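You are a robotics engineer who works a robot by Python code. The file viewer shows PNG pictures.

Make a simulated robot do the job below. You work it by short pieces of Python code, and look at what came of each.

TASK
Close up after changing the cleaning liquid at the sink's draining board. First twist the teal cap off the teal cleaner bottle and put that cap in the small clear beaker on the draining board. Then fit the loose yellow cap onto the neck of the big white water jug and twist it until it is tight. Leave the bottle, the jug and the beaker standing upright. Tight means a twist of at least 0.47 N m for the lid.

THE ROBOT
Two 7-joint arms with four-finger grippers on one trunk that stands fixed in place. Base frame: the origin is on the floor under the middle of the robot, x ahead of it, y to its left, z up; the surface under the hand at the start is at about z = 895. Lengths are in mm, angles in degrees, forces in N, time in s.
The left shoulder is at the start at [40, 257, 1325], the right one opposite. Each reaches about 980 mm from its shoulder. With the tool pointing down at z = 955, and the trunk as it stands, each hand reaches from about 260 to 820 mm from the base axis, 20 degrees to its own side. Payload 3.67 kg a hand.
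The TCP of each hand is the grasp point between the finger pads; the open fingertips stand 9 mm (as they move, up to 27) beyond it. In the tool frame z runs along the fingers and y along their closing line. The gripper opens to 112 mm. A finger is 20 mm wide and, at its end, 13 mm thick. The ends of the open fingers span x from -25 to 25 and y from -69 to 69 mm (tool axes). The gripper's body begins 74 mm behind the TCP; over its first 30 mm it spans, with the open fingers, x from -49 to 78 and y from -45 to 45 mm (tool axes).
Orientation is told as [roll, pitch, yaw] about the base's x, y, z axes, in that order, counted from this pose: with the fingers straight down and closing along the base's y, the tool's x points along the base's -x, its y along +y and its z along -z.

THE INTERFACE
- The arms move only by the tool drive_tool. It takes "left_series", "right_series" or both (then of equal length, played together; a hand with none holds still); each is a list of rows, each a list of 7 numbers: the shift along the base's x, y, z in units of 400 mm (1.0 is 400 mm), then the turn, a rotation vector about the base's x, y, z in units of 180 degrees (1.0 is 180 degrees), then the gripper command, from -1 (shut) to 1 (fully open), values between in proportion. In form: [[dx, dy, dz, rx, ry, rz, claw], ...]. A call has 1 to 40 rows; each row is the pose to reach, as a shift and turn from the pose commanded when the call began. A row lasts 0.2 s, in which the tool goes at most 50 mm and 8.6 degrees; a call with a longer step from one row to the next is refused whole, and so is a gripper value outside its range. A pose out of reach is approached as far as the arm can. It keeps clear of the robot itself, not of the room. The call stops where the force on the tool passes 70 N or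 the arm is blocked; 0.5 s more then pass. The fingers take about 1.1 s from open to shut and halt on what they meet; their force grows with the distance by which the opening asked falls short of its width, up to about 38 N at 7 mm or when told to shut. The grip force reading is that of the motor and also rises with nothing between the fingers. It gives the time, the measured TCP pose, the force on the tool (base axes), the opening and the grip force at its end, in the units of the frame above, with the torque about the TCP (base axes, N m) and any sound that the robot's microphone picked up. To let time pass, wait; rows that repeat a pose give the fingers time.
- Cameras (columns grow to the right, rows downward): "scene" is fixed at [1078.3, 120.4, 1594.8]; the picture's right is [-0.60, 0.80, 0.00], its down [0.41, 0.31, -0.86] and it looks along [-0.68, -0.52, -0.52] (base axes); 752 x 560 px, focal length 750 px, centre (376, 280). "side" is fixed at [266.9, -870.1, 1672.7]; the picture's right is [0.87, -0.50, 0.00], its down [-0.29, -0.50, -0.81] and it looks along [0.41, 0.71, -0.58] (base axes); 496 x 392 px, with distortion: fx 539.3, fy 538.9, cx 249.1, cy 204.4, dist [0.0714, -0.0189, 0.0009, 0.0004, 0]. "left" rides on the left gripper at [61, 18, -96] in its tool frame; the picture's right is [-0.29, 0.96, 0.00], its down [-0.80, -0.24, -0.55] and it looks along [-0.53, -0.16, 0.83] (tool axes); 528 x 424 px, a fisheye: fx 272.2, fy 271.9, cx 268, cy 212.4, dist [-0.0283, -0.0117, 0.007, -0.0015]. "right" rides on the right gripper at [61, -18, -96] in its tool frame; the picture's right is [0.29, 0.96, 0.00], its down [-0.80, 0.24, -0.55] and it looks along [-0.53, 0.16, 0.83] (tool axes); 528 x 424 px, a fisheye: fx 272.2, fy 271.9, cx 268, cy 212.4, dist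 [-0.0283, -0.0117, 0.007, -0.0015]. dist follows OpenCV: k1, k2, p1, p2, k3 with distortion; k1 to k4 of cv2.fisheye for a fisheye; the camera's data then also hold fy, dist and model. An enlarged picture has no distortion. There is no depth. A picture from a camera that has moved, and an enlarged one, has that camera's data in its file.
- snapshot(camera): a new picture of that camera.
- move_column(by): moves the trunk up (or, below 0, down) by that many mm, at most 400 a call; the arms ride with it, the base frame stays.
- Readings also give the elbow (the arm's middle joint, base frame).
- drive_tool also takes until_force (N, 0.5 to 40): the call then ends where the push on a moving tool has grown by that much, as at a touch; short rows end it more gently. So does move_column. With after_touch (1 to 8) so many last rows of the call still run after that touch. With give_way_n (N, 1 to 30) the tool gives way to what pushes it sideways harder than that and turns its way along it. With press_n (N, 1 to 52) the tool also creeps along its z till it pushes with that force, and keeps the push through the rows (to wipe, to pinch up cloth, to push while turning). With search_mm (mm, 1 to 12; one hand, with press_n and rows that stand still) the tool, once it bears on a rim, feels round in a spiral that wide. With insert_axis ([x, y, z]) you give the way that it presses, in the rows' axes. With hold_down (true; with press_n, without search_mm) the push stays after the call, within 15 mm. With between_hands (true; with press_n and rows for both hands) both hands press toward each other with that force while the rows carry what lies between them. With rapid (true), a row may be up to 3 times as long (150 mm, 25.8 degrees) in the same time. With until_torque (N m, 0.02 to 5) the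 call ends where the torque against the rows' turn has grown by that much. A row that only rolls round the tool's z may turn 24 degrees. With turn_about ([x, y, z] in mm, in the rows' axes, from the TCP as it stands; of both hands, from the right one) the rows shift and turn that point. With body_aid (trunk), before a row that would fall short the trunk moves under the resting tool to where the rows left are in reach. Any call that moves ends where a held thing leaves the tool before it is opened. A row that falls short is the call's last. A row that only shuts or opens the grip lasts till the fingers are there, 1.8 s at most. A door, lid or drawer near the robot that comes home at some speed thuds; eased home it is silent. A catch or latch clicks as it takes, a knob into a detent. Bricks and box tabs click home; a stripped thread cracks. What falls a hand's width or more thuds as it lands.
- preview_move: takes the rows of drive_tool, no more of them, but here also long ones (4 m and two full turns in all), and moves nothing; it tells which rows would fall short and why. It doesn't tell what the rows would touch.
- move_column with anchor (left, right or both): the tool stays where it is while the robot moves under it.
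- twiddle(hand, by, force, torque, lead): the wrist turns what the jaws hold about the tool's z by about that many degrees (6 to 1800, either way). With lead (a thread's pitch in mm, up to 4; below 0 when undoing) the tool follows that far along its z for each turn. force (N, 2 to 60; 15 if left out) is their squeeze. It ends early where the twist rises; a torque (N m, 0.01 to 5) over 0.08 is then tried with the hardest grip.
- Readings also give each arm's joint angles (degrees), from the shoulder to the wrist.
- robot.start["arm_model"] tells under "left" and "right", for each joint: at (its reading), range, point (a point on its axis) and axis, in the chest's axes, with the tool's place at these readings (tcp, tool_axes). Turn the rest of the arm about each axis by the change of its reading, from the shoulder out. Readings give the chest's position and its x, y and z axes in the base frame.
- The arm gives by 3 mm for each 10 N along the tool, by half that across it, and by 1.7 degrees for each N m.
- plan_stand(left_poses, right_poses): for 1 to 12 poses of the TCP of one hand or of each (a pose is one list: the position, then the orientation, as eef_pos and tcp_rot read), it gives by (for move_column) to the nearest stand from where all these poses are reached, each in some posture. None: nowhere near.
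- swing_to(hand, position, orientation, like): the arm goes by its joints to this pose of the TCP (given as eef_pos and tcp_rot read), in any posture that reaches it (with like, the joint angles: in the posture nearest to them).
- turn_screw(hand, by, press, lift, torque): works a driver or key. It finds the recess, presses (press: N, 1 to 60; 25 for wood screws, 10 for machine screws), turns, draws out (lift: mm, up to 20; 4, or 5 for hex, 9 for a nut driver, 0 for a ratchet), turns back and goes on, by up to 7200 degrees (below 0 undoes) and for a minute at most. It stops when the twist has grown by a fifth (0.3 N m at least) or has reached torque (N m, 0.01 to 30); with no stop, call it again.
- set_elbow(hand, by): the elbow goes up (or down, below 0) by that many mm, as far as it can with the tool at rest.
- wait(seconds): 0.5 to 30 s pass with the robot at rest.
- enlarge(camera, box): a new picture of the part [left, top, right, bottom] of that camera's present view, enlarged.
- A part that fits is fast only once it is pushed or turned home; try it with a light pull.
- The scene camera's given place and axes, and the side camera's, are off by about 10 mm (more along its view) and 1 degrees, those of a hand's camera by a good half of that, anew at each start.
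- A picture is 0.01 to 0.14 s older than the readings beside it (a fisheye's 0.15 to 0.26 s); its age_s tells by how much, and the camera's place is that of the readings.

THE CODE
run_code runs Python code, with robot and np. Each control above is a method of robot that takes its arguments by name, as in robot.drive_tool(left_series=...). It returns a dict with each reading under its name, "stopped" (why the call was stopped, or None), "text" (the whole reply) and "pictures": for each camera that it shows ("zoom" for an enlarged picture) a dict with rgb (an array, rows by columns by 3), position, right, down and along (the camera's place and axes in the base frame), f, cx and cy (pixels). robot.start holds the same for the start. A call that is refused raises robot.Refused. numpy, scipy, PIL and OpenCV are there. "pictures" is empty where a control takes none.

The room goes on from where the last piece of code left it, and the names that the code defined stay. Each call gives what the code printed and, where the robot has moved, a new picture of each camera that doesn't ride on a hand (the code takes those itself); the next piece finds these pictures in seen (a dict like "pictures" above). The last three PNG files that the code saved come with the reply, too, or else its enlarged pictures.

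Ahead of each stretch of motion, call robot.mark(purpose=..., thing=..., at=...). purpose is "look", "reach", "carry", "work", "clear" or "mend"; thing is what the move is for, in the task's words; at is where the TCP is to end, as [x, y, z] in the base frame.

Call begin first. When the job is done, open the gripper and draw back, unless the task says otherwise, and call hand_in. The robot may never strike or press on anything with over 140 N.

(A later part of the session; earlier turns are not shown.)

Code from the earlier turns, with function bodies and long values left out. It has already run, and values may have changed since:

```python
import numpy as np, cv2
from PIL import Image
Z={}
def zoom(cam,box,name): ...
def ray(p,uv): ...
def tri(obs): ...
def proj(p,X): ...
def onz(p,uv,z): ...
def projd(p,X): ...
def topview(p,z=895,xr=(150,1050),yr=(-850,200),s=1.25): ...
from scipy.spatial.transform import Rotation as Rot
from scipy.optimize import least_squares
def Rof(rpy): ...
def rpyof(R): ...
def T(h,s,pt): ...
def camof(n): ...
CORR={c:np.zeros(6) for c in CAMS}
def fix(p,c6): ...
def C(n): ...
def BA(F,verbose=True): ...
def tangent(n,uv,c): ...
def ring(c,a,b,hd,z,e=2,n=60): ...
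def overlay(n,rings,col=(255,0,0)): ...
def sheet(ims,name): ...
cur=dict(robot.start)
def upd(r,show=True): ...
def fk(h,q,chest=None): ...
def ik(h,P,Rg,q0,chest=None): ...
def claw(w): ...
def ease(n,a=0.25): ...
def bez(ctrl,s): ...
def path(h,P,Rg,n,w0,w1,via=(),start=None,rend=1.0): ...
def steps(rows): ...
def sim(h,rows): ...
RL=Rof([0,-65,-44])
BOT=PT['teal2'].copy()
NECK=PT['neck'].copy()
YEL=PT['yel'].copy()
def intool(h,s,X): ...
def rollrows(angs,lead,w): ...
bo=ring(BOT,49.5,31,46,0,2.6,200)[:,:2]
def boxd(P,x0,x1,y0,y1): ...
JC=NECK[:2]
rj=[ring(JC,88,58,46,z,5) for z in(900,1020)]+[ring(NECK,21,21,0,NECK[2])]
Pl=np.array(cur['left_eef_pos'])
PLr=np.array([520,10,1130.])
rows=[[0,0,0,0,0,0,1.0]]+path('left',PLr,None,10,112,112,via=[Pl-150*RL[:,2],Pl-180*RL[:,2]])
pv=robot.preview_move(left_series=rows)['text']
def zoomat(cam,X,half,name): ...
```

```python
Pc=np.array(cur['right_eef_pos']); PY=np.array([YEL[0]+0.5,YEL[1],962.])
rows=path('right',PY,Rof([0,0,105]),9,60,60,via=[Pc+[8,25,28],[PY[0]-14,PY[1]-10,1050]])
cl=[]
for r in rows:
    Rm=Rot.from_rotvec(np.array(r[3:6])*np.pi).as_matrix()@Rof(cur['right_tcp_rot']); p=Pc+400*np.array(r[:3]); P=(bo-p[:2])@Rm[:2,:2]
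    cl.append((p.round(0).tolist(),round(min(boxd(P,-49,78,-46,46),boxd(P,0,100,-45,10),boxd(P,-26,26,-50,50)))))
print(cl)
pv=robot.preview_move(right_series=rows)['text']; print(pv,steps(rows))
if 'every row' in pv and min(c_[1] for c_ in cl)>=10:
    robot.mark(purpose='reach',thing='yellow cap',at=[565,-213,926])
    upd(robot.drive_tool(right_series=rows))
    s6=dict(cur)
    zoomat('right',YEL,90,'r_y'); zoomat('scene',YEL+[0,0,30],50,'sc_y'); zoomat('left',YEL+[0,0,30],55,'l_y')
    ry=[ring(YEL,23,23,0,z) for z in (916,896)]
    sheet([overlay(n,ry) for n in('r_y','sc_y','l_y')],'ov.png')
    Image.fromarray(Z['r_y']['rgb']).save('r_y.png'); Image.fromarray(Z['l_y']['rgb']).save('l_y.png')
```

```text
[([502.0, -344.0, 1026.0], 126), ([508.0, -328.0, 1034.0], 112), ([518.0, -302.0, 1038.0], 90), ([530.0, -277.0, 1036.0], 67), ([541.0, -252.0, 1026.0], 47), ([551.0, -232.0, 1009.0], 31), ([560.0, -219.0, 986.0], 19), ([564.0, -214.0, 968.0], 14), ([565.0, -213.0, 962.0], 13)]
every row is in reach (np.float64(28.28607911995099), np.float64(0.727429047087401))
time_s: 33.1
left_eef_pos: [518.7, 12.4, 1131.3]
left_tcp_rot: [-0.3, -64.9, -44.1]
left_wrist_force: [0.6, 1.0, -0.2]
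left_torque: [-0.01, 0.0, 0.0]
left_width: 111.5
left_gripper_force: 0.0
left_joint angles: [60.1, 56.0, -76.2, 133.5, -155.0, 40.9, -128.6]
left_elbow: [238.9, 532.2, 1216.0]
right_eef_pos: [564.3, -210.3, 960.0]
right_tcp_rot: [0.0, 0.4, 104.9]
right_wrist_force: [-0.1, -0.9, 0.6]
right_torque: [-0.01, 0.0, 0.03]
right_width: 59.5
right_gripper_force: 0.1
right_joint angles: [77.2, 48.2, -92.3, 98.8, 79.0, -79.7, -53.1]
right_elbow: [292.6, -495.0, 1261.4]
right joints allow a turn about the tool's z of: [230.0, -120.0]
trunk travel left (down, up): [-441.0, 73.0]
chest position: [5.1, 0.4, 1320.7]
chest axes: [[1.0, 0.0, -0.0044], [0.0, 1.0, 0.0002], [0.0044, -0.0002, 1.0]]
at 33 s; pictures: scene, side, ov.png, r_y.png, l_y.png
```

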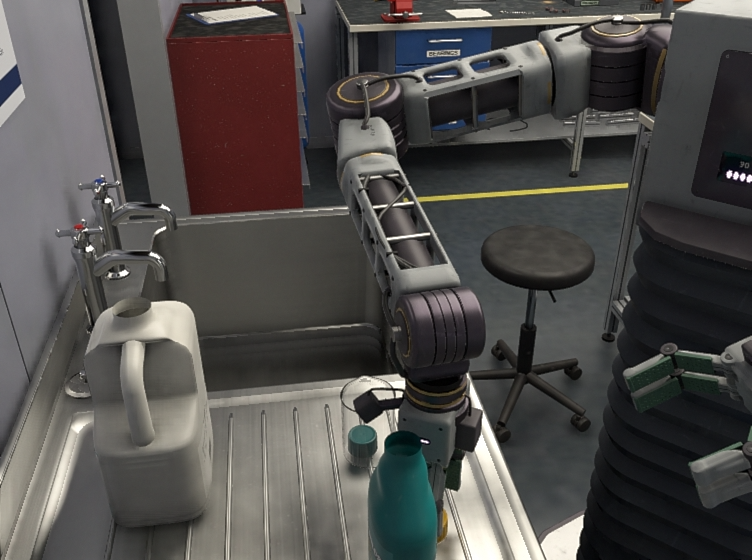

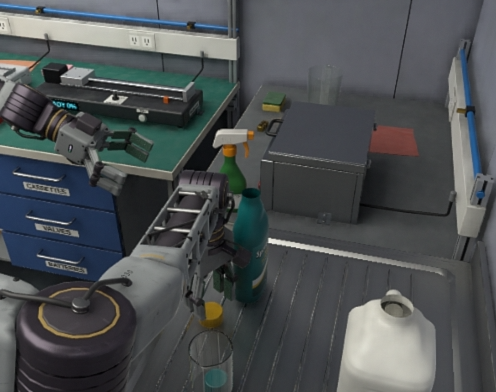

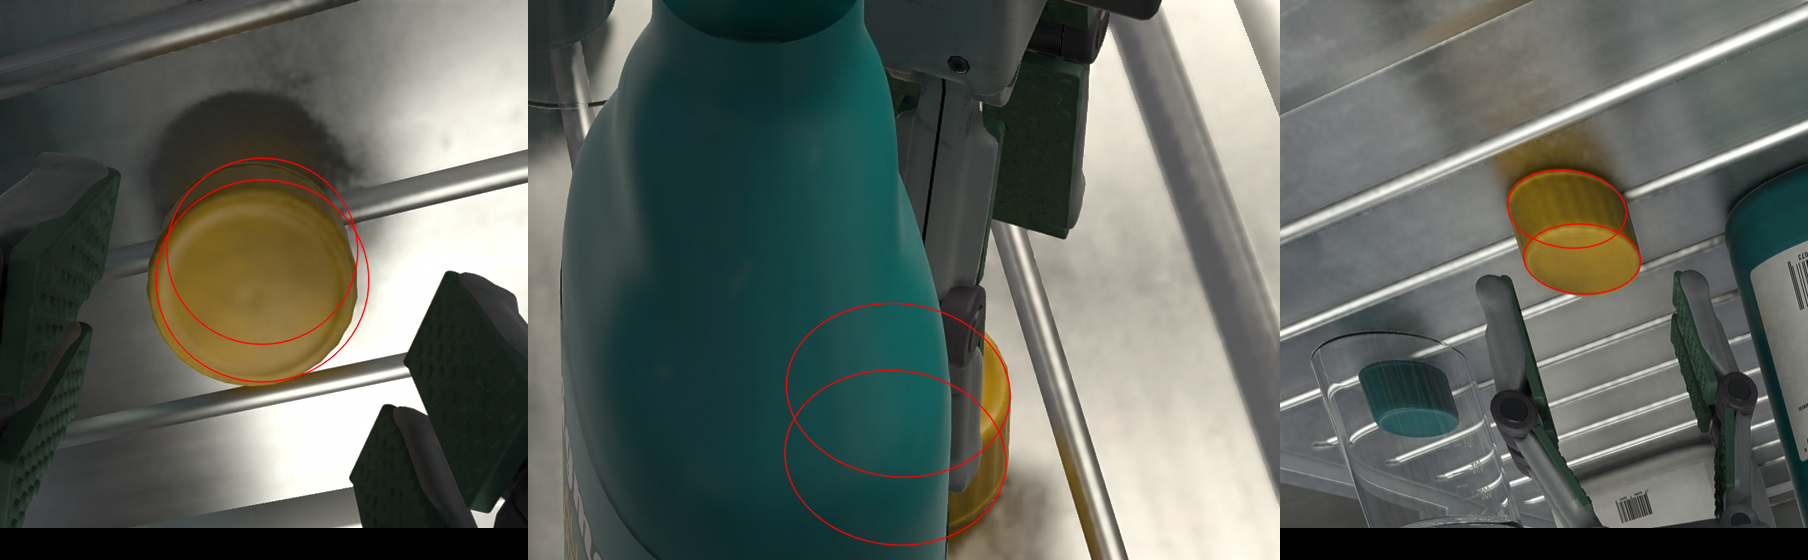

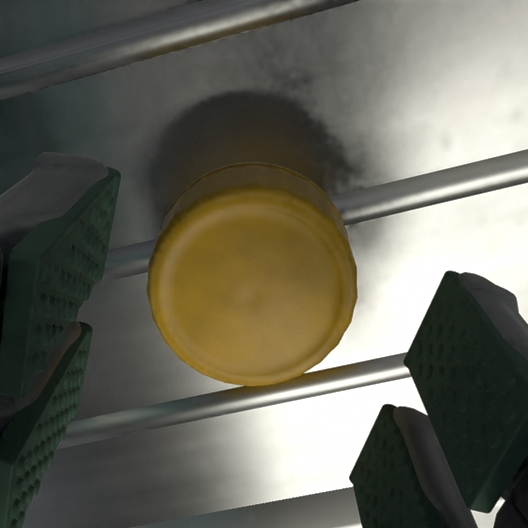

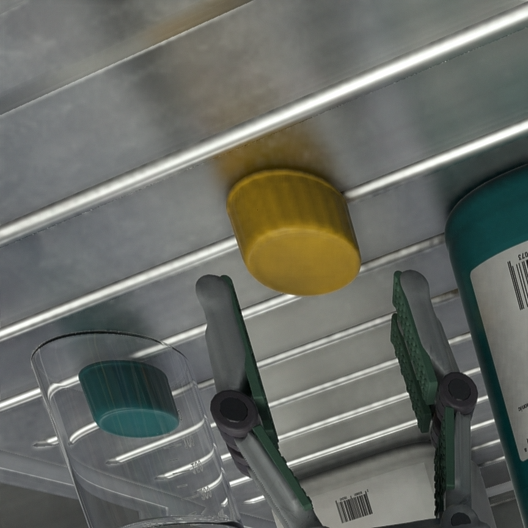

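```python
Y2=onz(C('r_y'),(252,286),915); print(Y2)
tg=np.array([Y2[0]-0.3,Y2[1]-0.3,925.0])
rows=path('right',tg,Rof([0,0,105]),5,60,60)
rows+=[rows[-1][:6]+[claw(30)]]
upd(robot.drive_tool(right_series=rows))
s7=dict(cur)
zoom('right',[160,100,380,320],'r_y2'); zoomat('left',YEL+[0,0,15],40,'l_y2'); Image.fromarray(Z['l_y2']['rgb']).save('l_y.png')
```

```text
[ 566.3 -212.3  915. ]
time_s: 34.9
left_eef_pos: [518.9, 12.4, 1131.0]
left_tcp_rot: [-0.4, -64.9, -44.1]
left_wrist_force: [0.4, -0.1, -0.3]
left_torque: [-0.07, -0.01, 0.02]
left_width: 111.5
left_gripper_force: 0.0
left_joint angles: [60.3, 56.0, -76.1, 133.6, -154.6, 41.0, -128.7]
left_elbow: [233.9, 528.4, 1216.8]
right_eef_pos: [566.1, -213.7, 925.9]
right_tcp_rot: [-0.1, -0.3, 104.9]
right_wrist_force: [0.2, -0.2, 0.1]
right_torque: [-0.02, 0.0, -0.01]
right_width: 46.2
right_gripper_force: 37.7
right_joint angles: [75.9, 47.6, -94.8, 96.5, 78.5, -75.7, -54.2]
right_elbow: [288.7, -491.9, 1251.6]
right joints allow a turn about the tool's z of: [230.0, -110.0]
trunk travel left (down, up): [-441.0, 73.0]
chest position: [6.2, -0.2, 1318.1]
chest axes: [[1.0, 0.0, -0.0044], [0.0, 1.0, 0.0002], [0.0044, -0.0002, 1.0]]
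r_y2 (528, 528, 3) {'position': array([ 599.3, -268.7, 1023. ]), 'right': array([-0.8507, -0.5256, -0.0037]), 'down': array([-0.4382,  0.7054,  0.5572]), 'along': array([-0.2903,  0.4756, -0.8304]), 'f': 570.6, 'cx': 258.3, 'cy': 270.3, 'age_s': 0.183}
at 35 s; pictures: scene, side, r_y2.png, l_y.png
```

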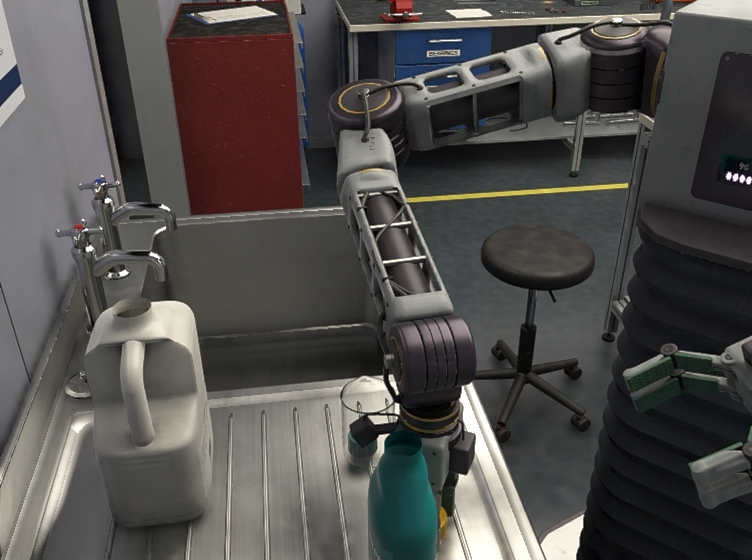

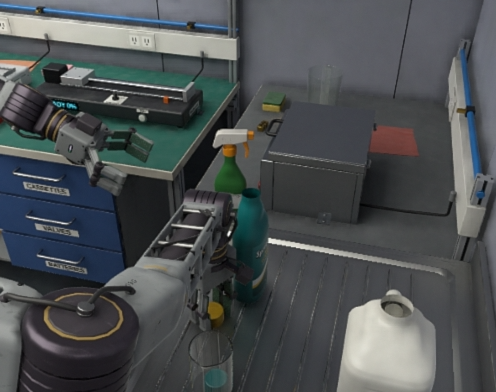

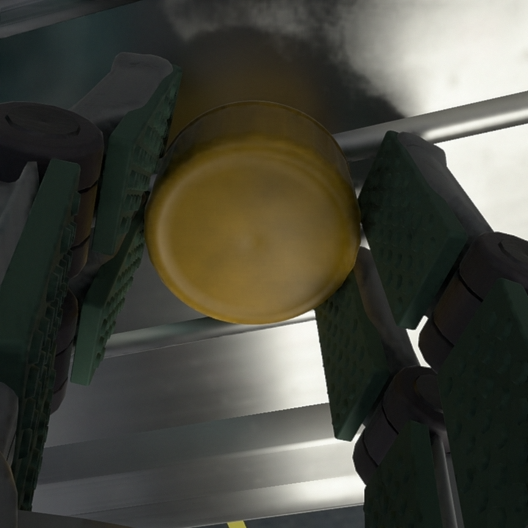

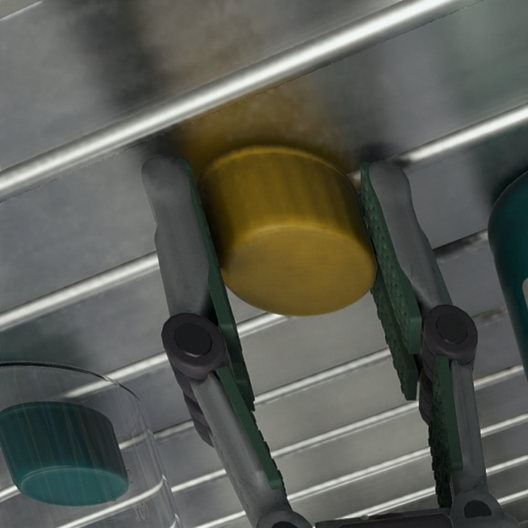

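```python
Z['sc_0']=P_scene; Z['si_0']=P_side
print('cam radius',tangent('sc_0',(293,295),np.array([500.4,-348.7])))
nw=np.array([.707,-.707,0])
print('neck',NECK@nw,'back edge',[round(onz(C('si_0'),uv,905)@nw) for uv in[(470,262),(478,330),(486,385)]],[round(onz(C('sc_0'),uv,905)@nw) for uv in[(60,370),(20,480)]])
Pc=np.array(cur['right_eef_pos']); PN=np.array([NECK[0],NECK[1],1212.])
rows=path('right',PN,Rof([0,0,160]),18,30,30,via=[Pc+[-15,-5,190],[555,-260,1270],[660,-460,1255]])
s=ease(18); rv=np.array(rows[-1][3:6])
for r,si in zip(rows,s): r[3:6]=list(map(float,rv*np.clip((si-0.3)/0.7,0,1)))
cl=[]
for r in rows:
    Rm=Rot.from_rotvec(np.array(r[3:6])*np.pi).as_matrix()@Rof(cur['right_tcp_rot']); p=Pc+400*np.array(r[:3]); P=(bo-p[:2])@Rm[:2,:2]
    cl.append((p.round(0).tolist(),round(min(boxd(P,-49,78,-46,46),boxd(P,0,100,-45,10),boxd(P,-26,26,-44,44)))))
print(cl)
pv=robot.preview_move(right_series=rows)['text']; print(pv,steps(rows))
```

```text
cam radius (np.float64(-45.8), np.float64(83.3), 1145)
neck 860.0951493023289 back edge [1028, 1031, 1035] [1037, 1038]
[([566.0, -214.0, 930.0], 16), ([565.0, -214.0, 944.0], 17), ([563.0, -216.0, 967.0], 19), ([562.0, -218.0, 998.0], 21), ([561.0, -224.0, 1039.0], 24), ([561.0, -233.0, 1079.0], 25), ([564.0, -247.0, 1117.0], 28), ([570.0, -266.0, 1153.0], 32), ([580.0, -291.0, 1183.0], 40), ([593.0, -321.0, 1208.0], 54), ([608.0, -355.0, 1224.0], 77), ([625.0, -391.0, 1234.0], 107), ([642.0, -428.0, 1237.0], 142), ([660.0, -465.0, 1234.0], 179), ([674.0, -493.0, 1227.0], 208), ([683.0, -512.0, 1220.0], 229), ([688.0, -523.0, 1214.0], 241), ([690.0, -527.0, 1212.0], 245)]
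every row is in reach (np.float64(40.893018161021445), np.float64(5.806907303598579))
at 35 s; pictures: scene, side
```

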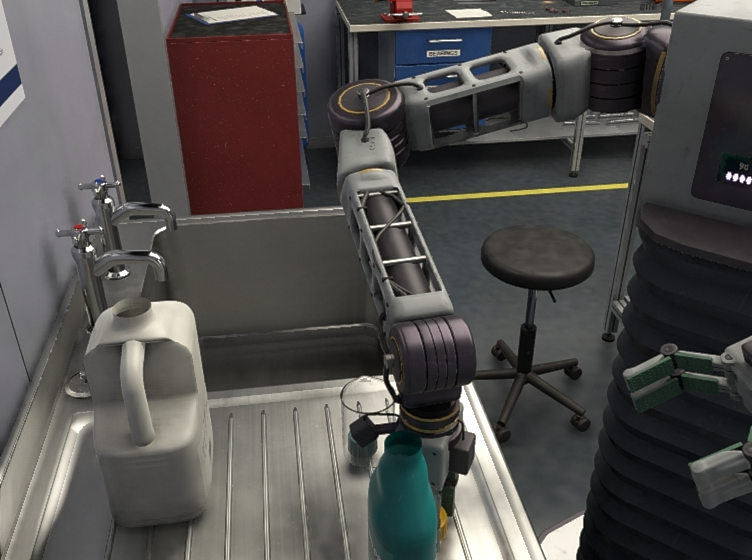

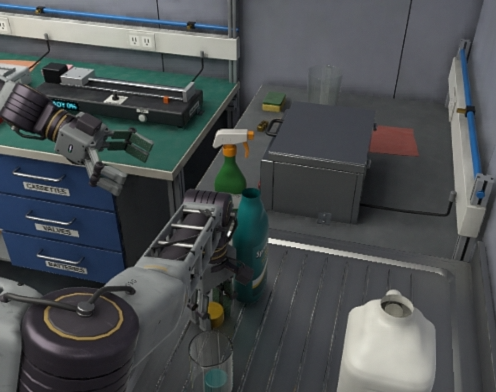

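```python
robot.mark(purpose='carry',thing='yellow cap',at=[690,-527,1180])
upd(robot.drive_tool(right_series=rows))
s8=dict(cur)
M=NECK+[0,0,22]
zoomat('left',M,25,'l_n2'); zoomat('scene',M,45,'sc_n2'); zoomat('side',M,32,'si_n2'); Z['r_n2']=robot.enlarge(camera='right',box=[160,100,380,320])['pictures']['zoom']
Image.fromarray(Z['sc_n2']['rgb']).save('a.png'); Image.fromarray(Z['l_n2']['rgb']).save('b.png'); sheet([Z['si_n2']['rgb'],Z['r_n2']['rgb']],'c.png')
```

```text
time_s: 39.5
left_eef_pos: [518.9, 11.6, 1131.0]
left_tcp_rot: [-0.2, -64.9, -44.1]
left_wrist_force: [-0.4, 0.9, 0.2]
left_torque: [-0.03, 0.01, 0.02]
left_width: 111.5
left_gripper_force: 0.1
left_joint angles: [60.1, 56.0, -76.2, 133.6, -155.0, 40.9, -128.6]
left_elbow: [236.2, 530.4, 1217.9]
right_eef_pos: [688.7, -527.9, 1211.9]
right_tcp_rot: [0.2, 0.1, 160.2]
right_wrist_force: [-0.5, -0.4, -0.3]
right_torque: [0.0, 0.01, 0.03]
right_width: 46.2
right_gripper_force: 37.8
right_joint angles: [97.1, 49.3, -83.4, 50.8, 85.7, -101.8, -159.0]
right_elbow: [293.2, -501.8, 1354.1]
right joints allow a turn about the tool's z of: [330.0, -10.0]
trunk travel left (down, up): [-441.0, 73.0]
chest position: [5.3, -0.8, 1320.1]
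chest axes: [[1.0, 0.0, -0.0047], [0.0, 1.0, 0.001], [0.0047, -0.001, 1.0]]
at 40 s; pictures: scene, side, a.png, b.png, c.png
```

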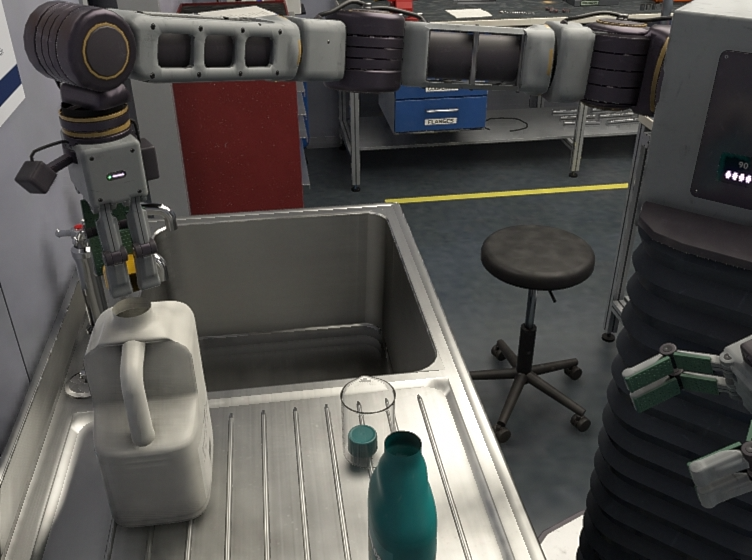

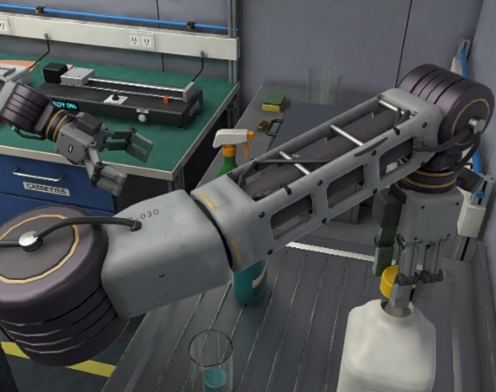

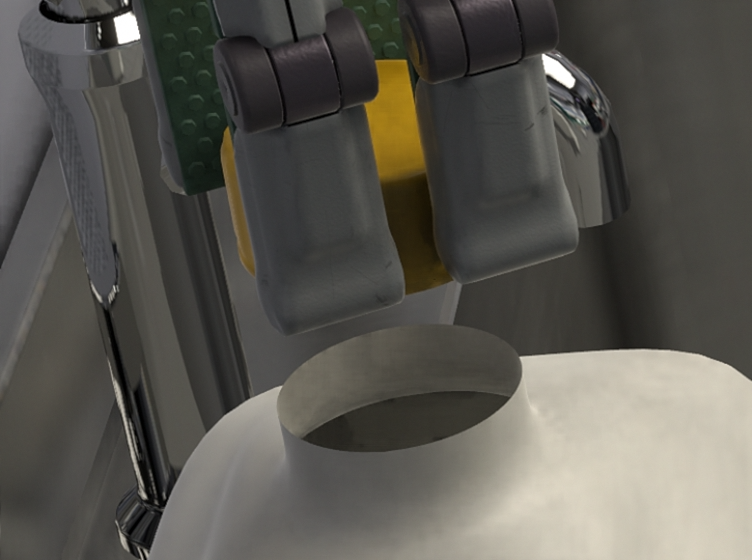

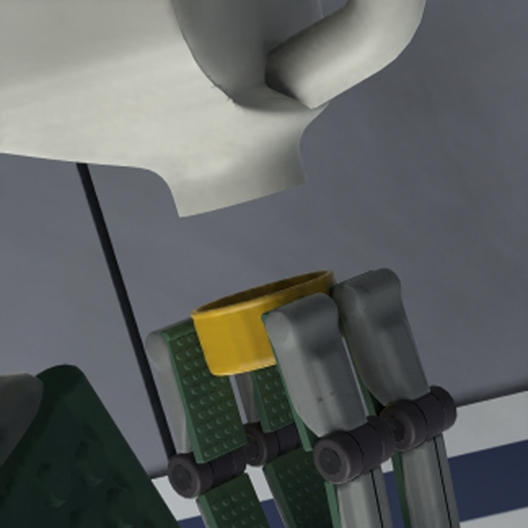

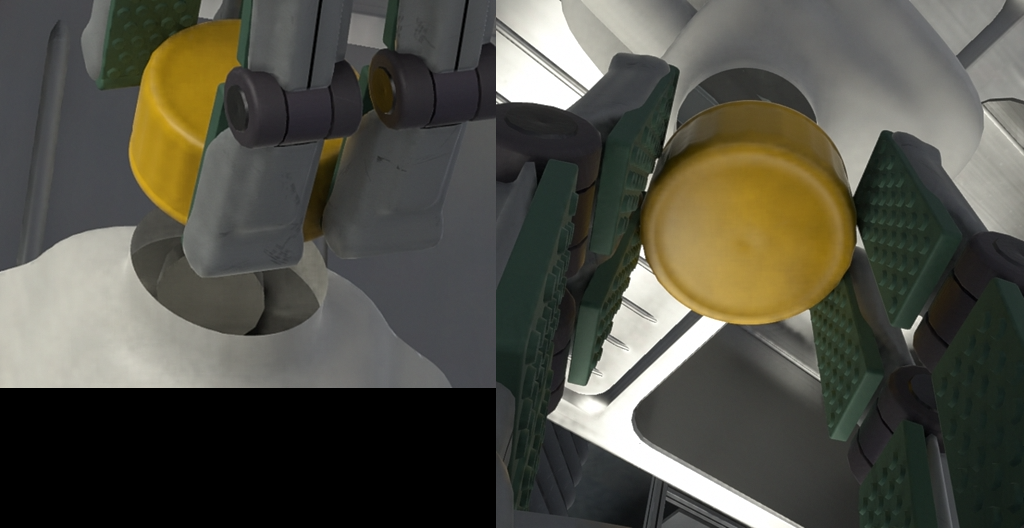

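```python
OB={'sc_n2':([(278,412),(295,373),(340,340),(400,325),(440,324),(490,336),(522,368),(505,402),(460,431),(400,449),(350,451),(300,438)],[(243,262),(254,275),(410,293),(448,283)]),
'si_n2':([(131,252),(137,226),(155,207),(160,302),(200,326),(250,336),(300,325),(328,282),(316,243)],[(129,150),(135,180),(155,205),(183,224),(308,240),(322,236)]),
'r_n2':([(182,122),(195,92),(220,74),(250,68),(285,77),(308,97),(320,122)],[(183,130),(210,108),(250,100),(290,107),(322,128),(345,158)])}
LE=([(180,217),(305,182)],[(192,313),(333,273)])
def res(v):
    r=[]; cs=[(v[0:3],v[3]),(v[4:7],v[7])]
    for i,n in enumerate(list(OB)+['l_n2']):
        p=C(n); sc=np.linalg.norm(NECK-p['position'])/p['f']; off=v[8+2*i:10+2*i]; r+=list(off/2.0)
        for j,(cc,rad) in enumerate(cs):
            E=proj(p,ring(cc,rad,rad,0,cc[2],n=721))+off/sc
            if n=='l_n2':
                d=np.array([.962,-.272]); t=E@d
                r+=list((E[t.argmin()]-LE[j][0])*sc/.3)+list((E[t.argmax()]-LE[j][1])*sc/.3)
            else:
                for uv in OB[n][j]:
                    k=np.linalg.norm(E[:-1]-uv,axis=1).argmin(); t=E[k+1]-E[k]; t/=np.linalg.norm(t); w=uv-E[k]
                    r.append((t[0]*w[1]-t[1]*w[0])*sc/.3)
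    return np.array(r)
o=least_squares(res,[*NECK,21,688.7,-527.9,1181,23.3]+[0]*8,x_scale=1.0,diff_step=None)
v=o.x; print(v.round(2),np.sqrt(np.mean(o.fun**2))); D=v[0:3]-v[4:7]; print('neck - cap',D.round(2),'cap in tool',intool('right',s8,v[4:7]))
print(np.sqrt(np.diag(np.linalg.inv(o.jac.T@o.jac)))[:8].round(2))
```

```text
[ 6.90120e+02 -5.29280e+02  1.14906e+03  2.07200e+01  6.87390e+02
 -5.29300e+02  1.17985e+03  2.36700e+01  1.92000e+00 -1.40000e+00
 -1.78000e+00 -3.73000e+00 -2.89000e+00  3.50000e-01 -1.00000e+00
  2.51000e+00] 1.037889621580459
neck - cap [ 2.730e+00  2.000e-02 -3.079e+01] cap in tool [-0.8  1.6 32.1]
[0.85 0.95 0.98 0.07 0.8  0.87 0.96 0.11]
at 40 s; pictures: none, as the robot has not moved
```

```python
zs=[4,9,14,19,22,24.5,27,29,31,33,35,37,39,41,43,45,47]
rows=[[2.6*min(1,z/12)/400,0,-z/400,0,0,0,claw(30)] for z in zs]
upd(robot.drive_tool(right_series=rows,until_force=4))
def look4(tag):
    zoomat('left',M,25,'l_'+tag); zoomat('scene',M,45,'sc_'+tag); zoomat('side',M,32,'si_'+tag); Z['r_'+tag]=robot.enlarge(camera='right',box=[160,100,380,320])['pictures']['zoom']
    Image.fromarray(Z['sc_'+tag]['rgb']).save('a.png'); Image.fromarray(Z['l_'+tag]['rgb']).save('b.png'); sheet([Z['si_'+tag]['rgb'],Z['r_'+tag]['rgb']],'c.png')
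look4('n3')
```

```text
time_s: 42.5
left_eef_pos: [519.0, 11.4, 1131.0]
left_tcp_rot: [-0.2, -64.9, -44.1]
left_wrist_force: [-0.1, -1.1, -0.3]
left_torque: [0.02, -0.01, 0.0]
left_width: 111.5
left_gripper_force: 0.1
left_joint angles: [60.1, 56.0, -76.1, 133.7, -155.0, 40.9, -128.5]
left_elbow: [236.2, 530.4, 1217.9]
right_eef_pos: [692.5, -528.5, 1177.1]
right_tcp_rot: [-0.3, 0.0, 160.1]
right_wrist_force: [2.2, -0.9, 0.0]
right_torque: [0.16, 0.06, 0.0]
right_width: 46.2
right_gripper_force: 37.9
right_joint angles: [93.7, 50.1, -82.7, 51.8, 85.8, -99.0, -158.6]
right_elbow: [290.4, -506.5, 1341.1]
right joints allow a turn about the tool's z of: [330.0, -10.0]
trunk travel left (down, up): [-441.0, 73.0]
chest position: [5.8, -1.1, 1320.1]
chest axes: [[1.0, 0.0001, -0.0051], [-0.0001, 1.0, 0.0012], [0.0051, -0.0012, 1.0]]
stopped in row 12 (right hand): the force on the tool changed by as much as was asked; the commanded pose now lies on the row's line, as far along as the tool got
at 42 s; pictures: scene, side, a.png, b.png, c.png
```

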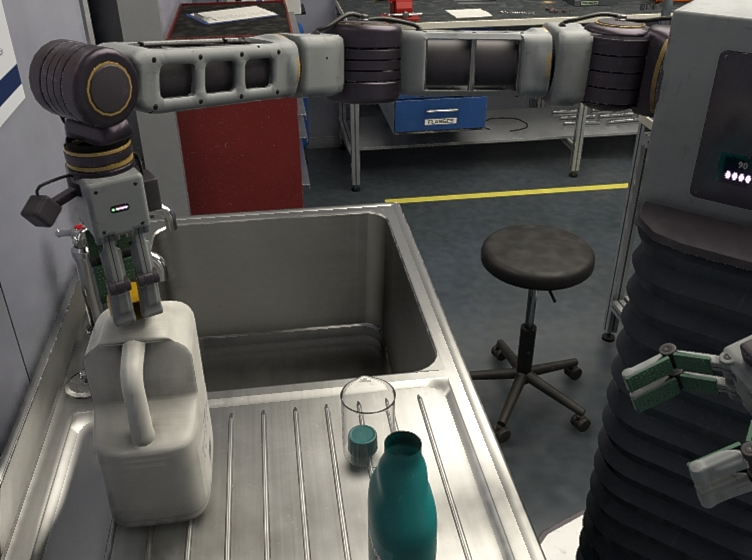

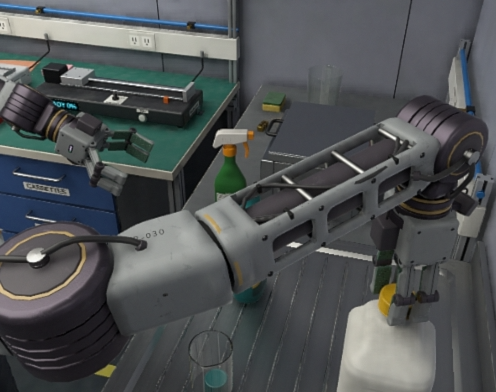

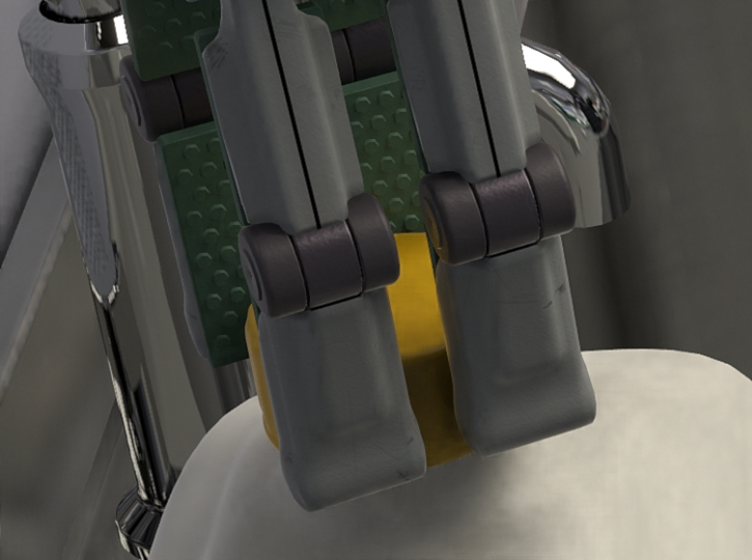

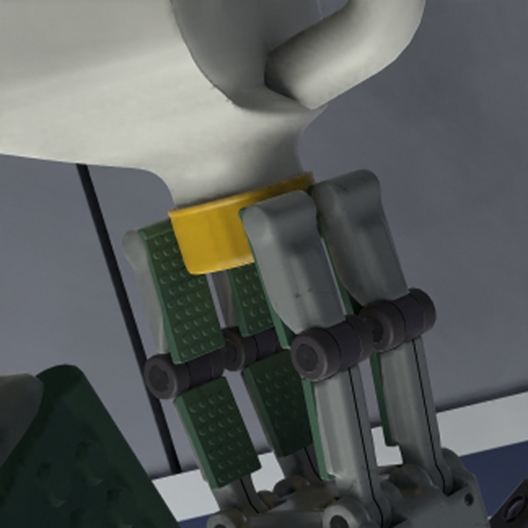

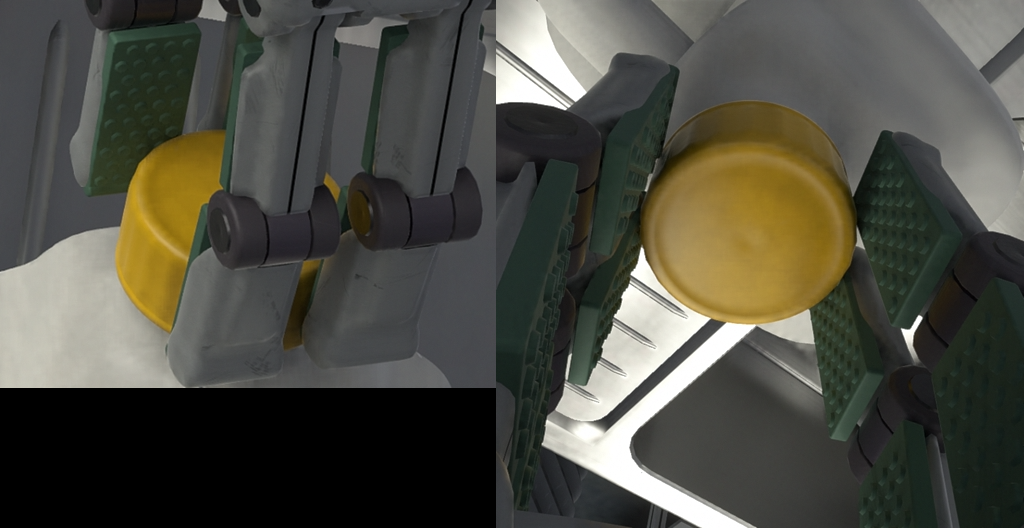

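```python
robot.mark(purpose='work',thing='yellow cap',at=[692,-528,1174])
angs=-np.cumsum([4,8,12]+[16]*11+[12,10,8,6]+[5]*17); print(angs[-1],len(angs))
try:
    upd(robot.drive_tool(right_series=rollrows(angs,0,30),press_n=10,until_torque=0.25))
    look4('n4')
except robot.Refused as e: print('refused',e)
```

```text
-321 35
time_s: 48.1
left_eef_pos: [518.9, 11.9, 1131.1]
left_tcp_rot: [-0.2, -64.8, -43.9]
left_wrist_force: [-0.4, 0.0, -0.2]
left_torque: [-0.03, -0.02, 0.0]
left_width: 111.5
left_gripper_force: 0.0
left_joint angles: [60.1, 56.0, -76.2, 133.5, -154.9, 40.9, -128.6]
left_elbow: [236.2, 530.4, 1217.9]
right_eef_pos: [691.7, -527.8, 1174.1]
right_tcp_rot: [-0.5, -0.1, -89.7]
right_wrist_force: [-0.1, 0.7, 3.0]
right_torque: [0.01, 0.01, -0.29]
right_width: 46.2
right_gripper_force: 37.9
right_joint angles: [83.7, 47.5, -62.2, 51.1, 71.7, -105.1, 89.8]
right_elbow: [298.8, -498.1, 1305.1]
right joints allow a turn about the tool's z of: [80.0, -260.0]
trunk travel left (down, up): [-441.0, 73.0]
chest position: [5.0, -0.3, 1320.0]
chest axes: [[1.0, 0.0, -0.0045], [0.0, 1.0, 0.0006], [0.0045, -0.0006, 1.0]]
stopped in row 23 (right hand): the torque grew by the amount asked; the commanded pose is now the measured one
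at 48 s; pictures: scene, side, a.png, b.png, c.png
```

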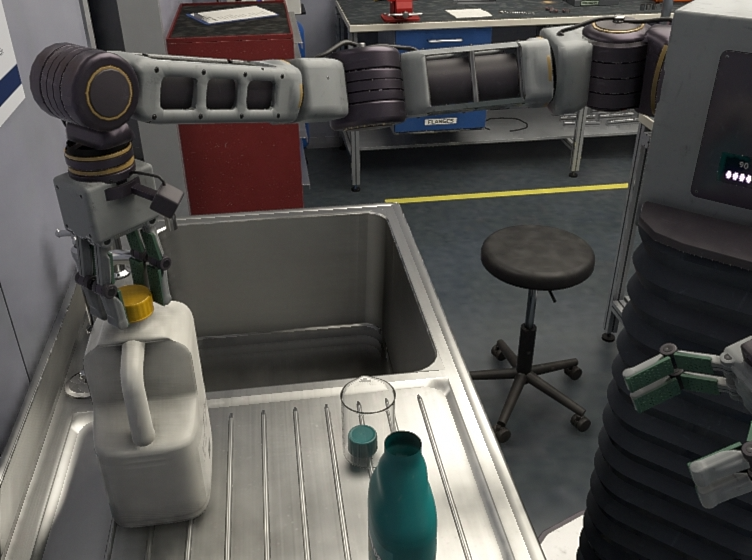

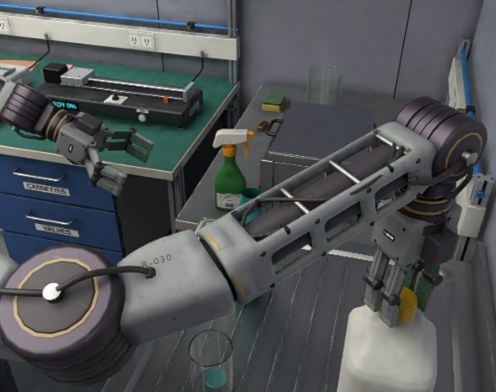

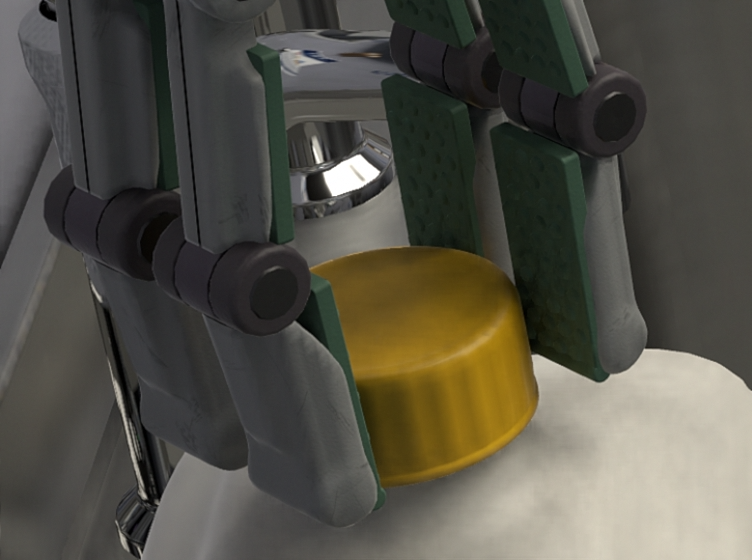

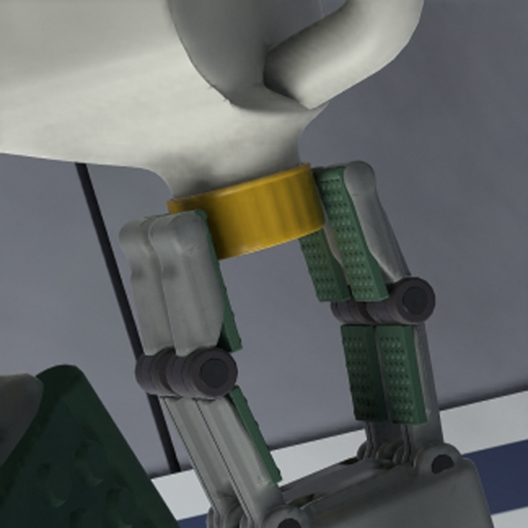

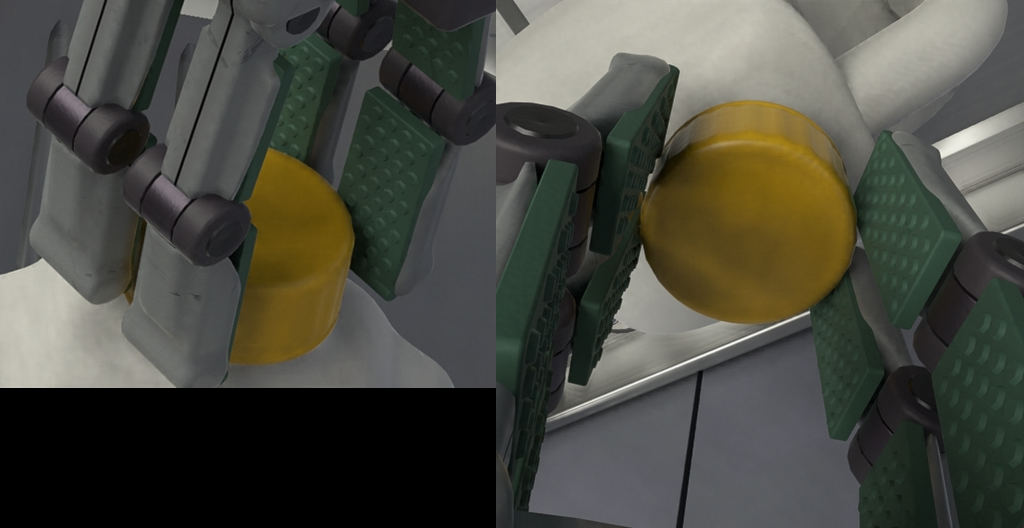

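```python
def jugdiff(tag):
    Z['sc_j'+tag]=robot.enlarge(camera='scene',box=[40,270,300,530])['pictures']['zoom']
    a=cv2.cvtColor(Z['sc_jug']['rgb'],cv2.COLOR_RGB2GRAY); b=cv2.cvtColor(Z['sc_j'+tag]['rgb'],cv2.COLOR_RGB2GRAY)
    for nm,(x0,y0,x1,y1) in {'handle':(250,190,345,390),'base':(225,480,400,545),'farcorner':(365,55,435,140)}.items():
        m=cv2.matchTemplate(b[y0-12:y1+12,x0-40:x1+40],a[y0:y1,x0:x1],cv2.TM_CCOEFF_NORMED); _,mv,_,ml=cv2.minMaxLoc(m); print(nm,(ml[0]-40,ml[1]-12),round(mv,2))
    Image.fromarray(np.dstack([a,b,b])).save('d.png')
jugdiff('1')
```

```text
handle (1, 0) 0.99
base (0, 0) 0.97
farcorner (-3, 0) 0.98
at 48 s; pictures: d.png
```

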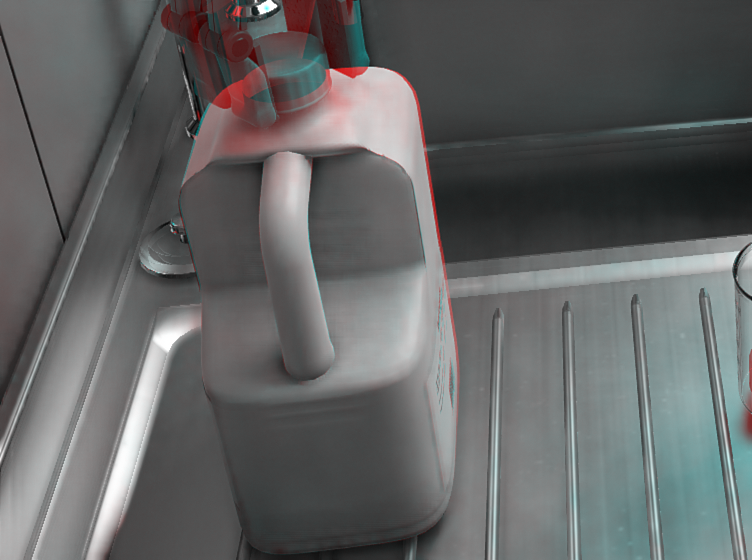

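```python
angs=[0,0,0,0]+list(-np.arange(1,15)*1.0)+[-14,-14]
upd(robot.drive_tool(right_series=rollrows(angs,0,30),press_n=28,until_torque=0.95))
look4('n5'); jugdiff('2')
```

```text
time_s: 54.2
left_eef_pos: [517.5, 12.9, 1130.5]
left_tcp_rot: [-0.2, -64.9, -43.9]
left_wrist_force: [-0.2, 0.4, -0.4]
left_mean force: [-0.24, -0.01, -0.07]
left_torque: [-0.01, 0.0, 0.03]
left_width: 111.5
left_gripper_force: 0.1
left_joint angles: [60.2, 55.9, -76.2, 133.2, -154.7, 40.7, -128.7]
left_elbow: [238.5, 529.6, 1214.8]
right_eef_pos: [690.4, -527.8, 1173.9]
right_tcp_rot: [-0.1, -0.1, -102.1]
right_wrist_force: [-1.1, -3.7, 28.5]
right_mean force: [-0.28, -4.54, 27.66]
right_torque: [-0.05, 0.34, 0.69]
right_width: 46.2
right_gripper_force: 37.3
right_joint angles: [82.9, 47.0, -60.6, 50.5, 70.3, -105.2, 101.6]
right_elbow: [301.2, -494.2, 1306.1]
right joints allow a turn about the tool's z of: [70.0, -270.0]
trunk travel left (down, up): [-441.0, 73.0]
chest position: [3.7, 1.4, 1320.2]
chest axes: [[1.0, 0.0, -0.0019], [0.0, 1.0, -0.0005], [0.0019, 0.0005, 1.0]]
handle (-1, -1) 0.99
base (0, -1) 0.95
farcorner (2, -1) 0.98
at 54 s; pictures: scene, side, b.png, c.png, d.png
```

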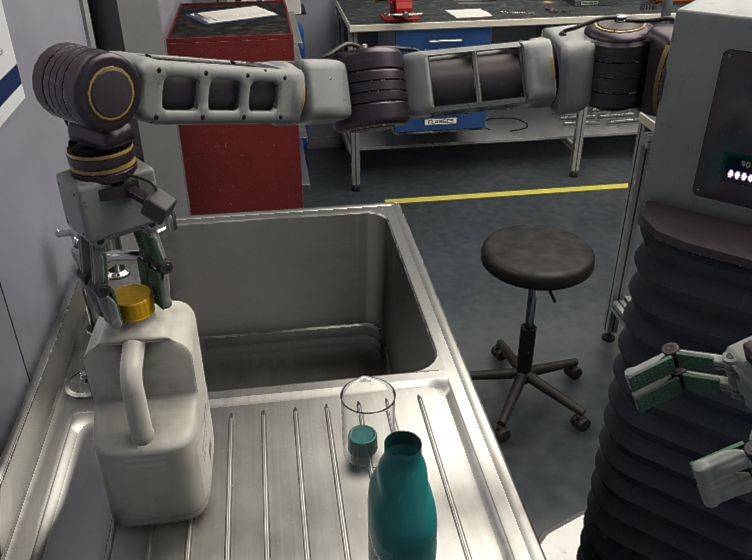

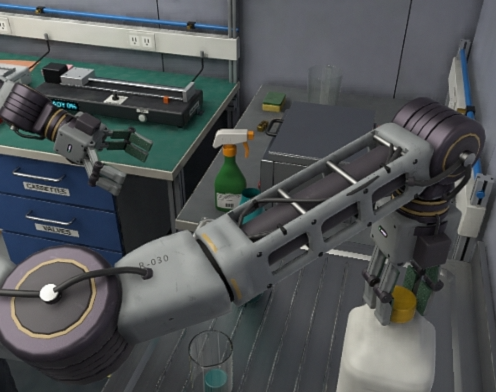

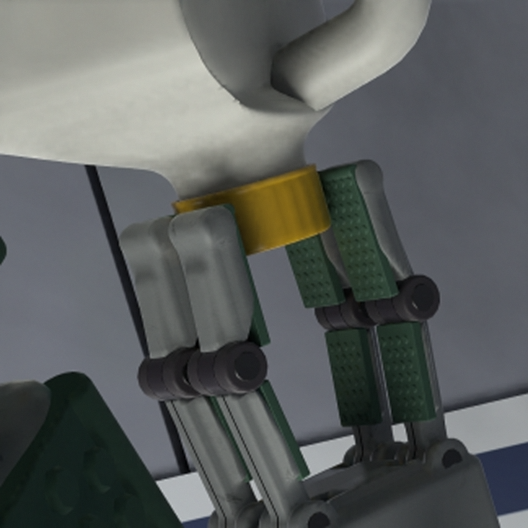

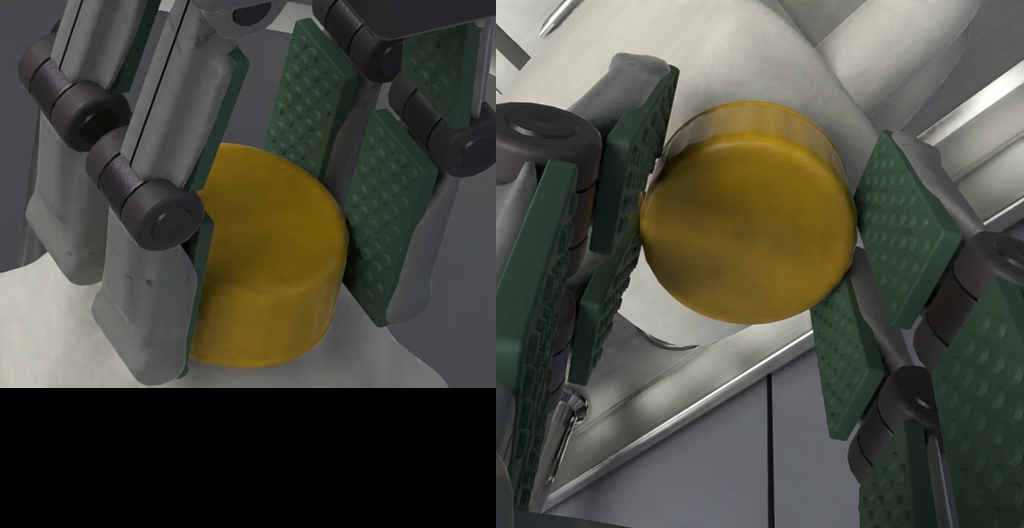

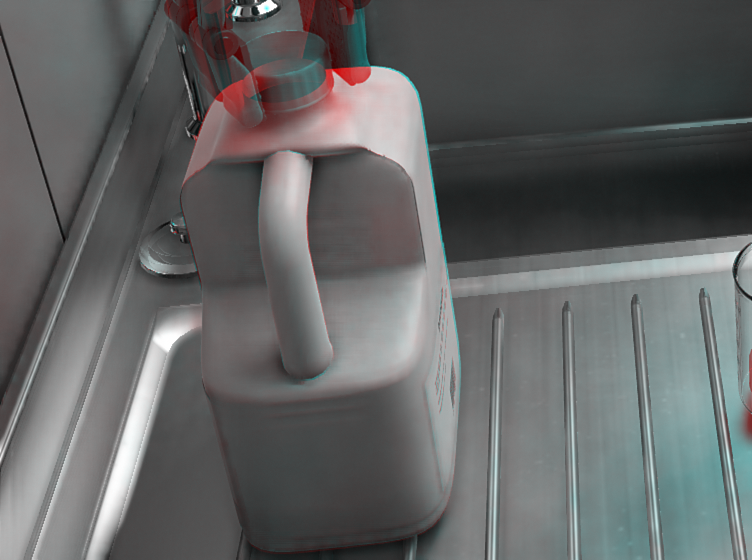

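```python
r=upd(robot.wait(seconds=0.5),False)
print({k:v for k,v in r.items() if k.startswith('right_') or k=='heard'})
```

```text
{'right_eef_pos': [690.4, -527.8, 1173.9], 'right_tcp_rot': [-0.2, -0.1, -102.2], 'right_wrist_force': [0.1, -3.5, 27.9], 'right_mean force': [-0.34, -4.41, 27.22], 'right_torque': [0.0, 0.38, 0.65], 'right_width': 46.2, 'right_gripper_force': 38.1, 'right_joint angles': [82.9, 46.9, -60.6, 50.4, 70.3, -105.3, 101.6], 'right_elbow': [302.8, -492.3, 1302.6]}
at 55 s; pictures: scene, side
```

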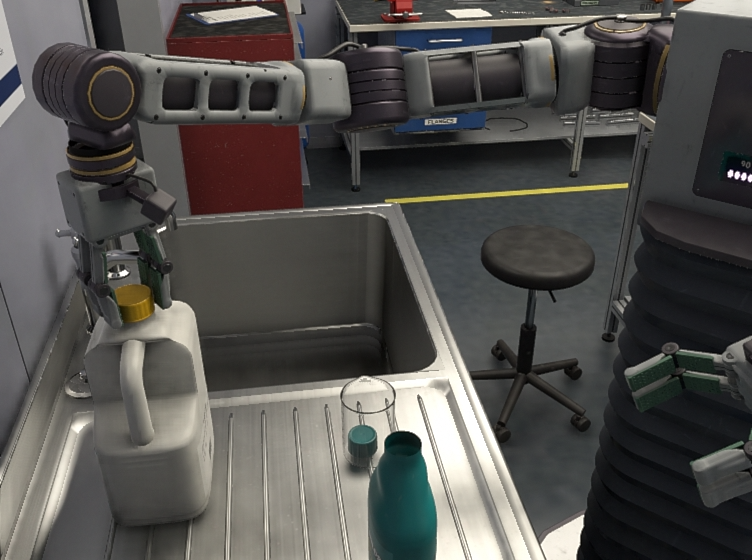

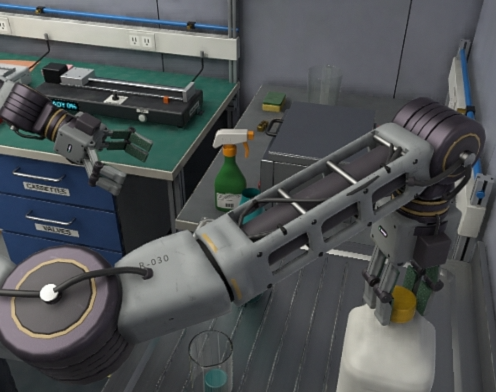

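```python
PE=np.array([620,-480,1280.])
robot.mark(purpose='clear',thing='yellow cap',at=PE.tolist())
Pc=np.array(cur['right_eef_pos'])
rows=[[0,0,4/400,0,0,0,claw(30)],[0,0,8/400,0,0,0,claw(30)],[0,0,8/400,0,0,0,claw(76)]]
tail=path('right',PE,None,7,76,112,via=[Pc+[0,0,60],Pc+[0,0,95]])
for t in tail: t[2]+=8/400
rows+=tail
pv=robot.preview_move(right_series=rows)['text']; print(pv,steps(rows))
if 'every row' in pv:
    upd(robot.drive_tool(right_series=rows))
    jugdiff('3'); zoomat('left',M,25,'l_e'); zoomat('scene',[580,-260,1000],100,'sc_e')
    Image.fromarray(Z['l_e']['rgb']).save('b.png'); Image.fromarray(Z['sc_j3']['rgb']).save('a.png'); Image.fromarray(Z['sc_e']['rgb']).save('c.png')
```

```text
every row is in reach (np.float64(29.777341882044574), np.float64(0.0))
time_s: 57.4
left_eef_pos: [519.4, 11.5, 1129.5]
left_tcp_rot: [-0.2, -64.8, -43.9]
left_wrist_force: [-0.4, -0.8, -0.6]
left_torque: [-0.01, 0.01, 0.01]
left_width: 111.5
left_gripper_force: 0.0
left_joint angles: [60.0, 55.9, -76.2, 133.5, -155.0, 40.8, -128.6]
left_elbow: [239.3, 530.3, 1216.9]
right_eef_pos: [621.1, -478.2, 1274.0]
right_tcp_rot: [-0.2, -0.1, -103.0]
right_wrist_force: [-0.3, 0.4, -0.1]
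right_torque: [0.05, 0.0, 0.04]
right_width: 110.4
right_gripper_force: 0.1
right_joint angles: [93.2, 58.0, -69.0, 73.3, 84.5, -113.1, 117.5]
right_elbow: [252.1, -537.0, 1346.6]
right joints allow a turn about the tool's z of: [50.0, -290.0]
trunk travel left (down, up): [-441.0, 73.0]
chest position: [5.7, -1.1, 1321.1]
chest axes: [[1.0, 0.0, -0.0045], [0.0, 1.0, 0.001], [0.0045, -0.001, 1.0]]
handle (-1, -1) 0.99
base (0, -1) 0.96
farcorner (2, -1) 1.0
at 57 s; pictures: scene, side, b.png, a.png, c.png
```

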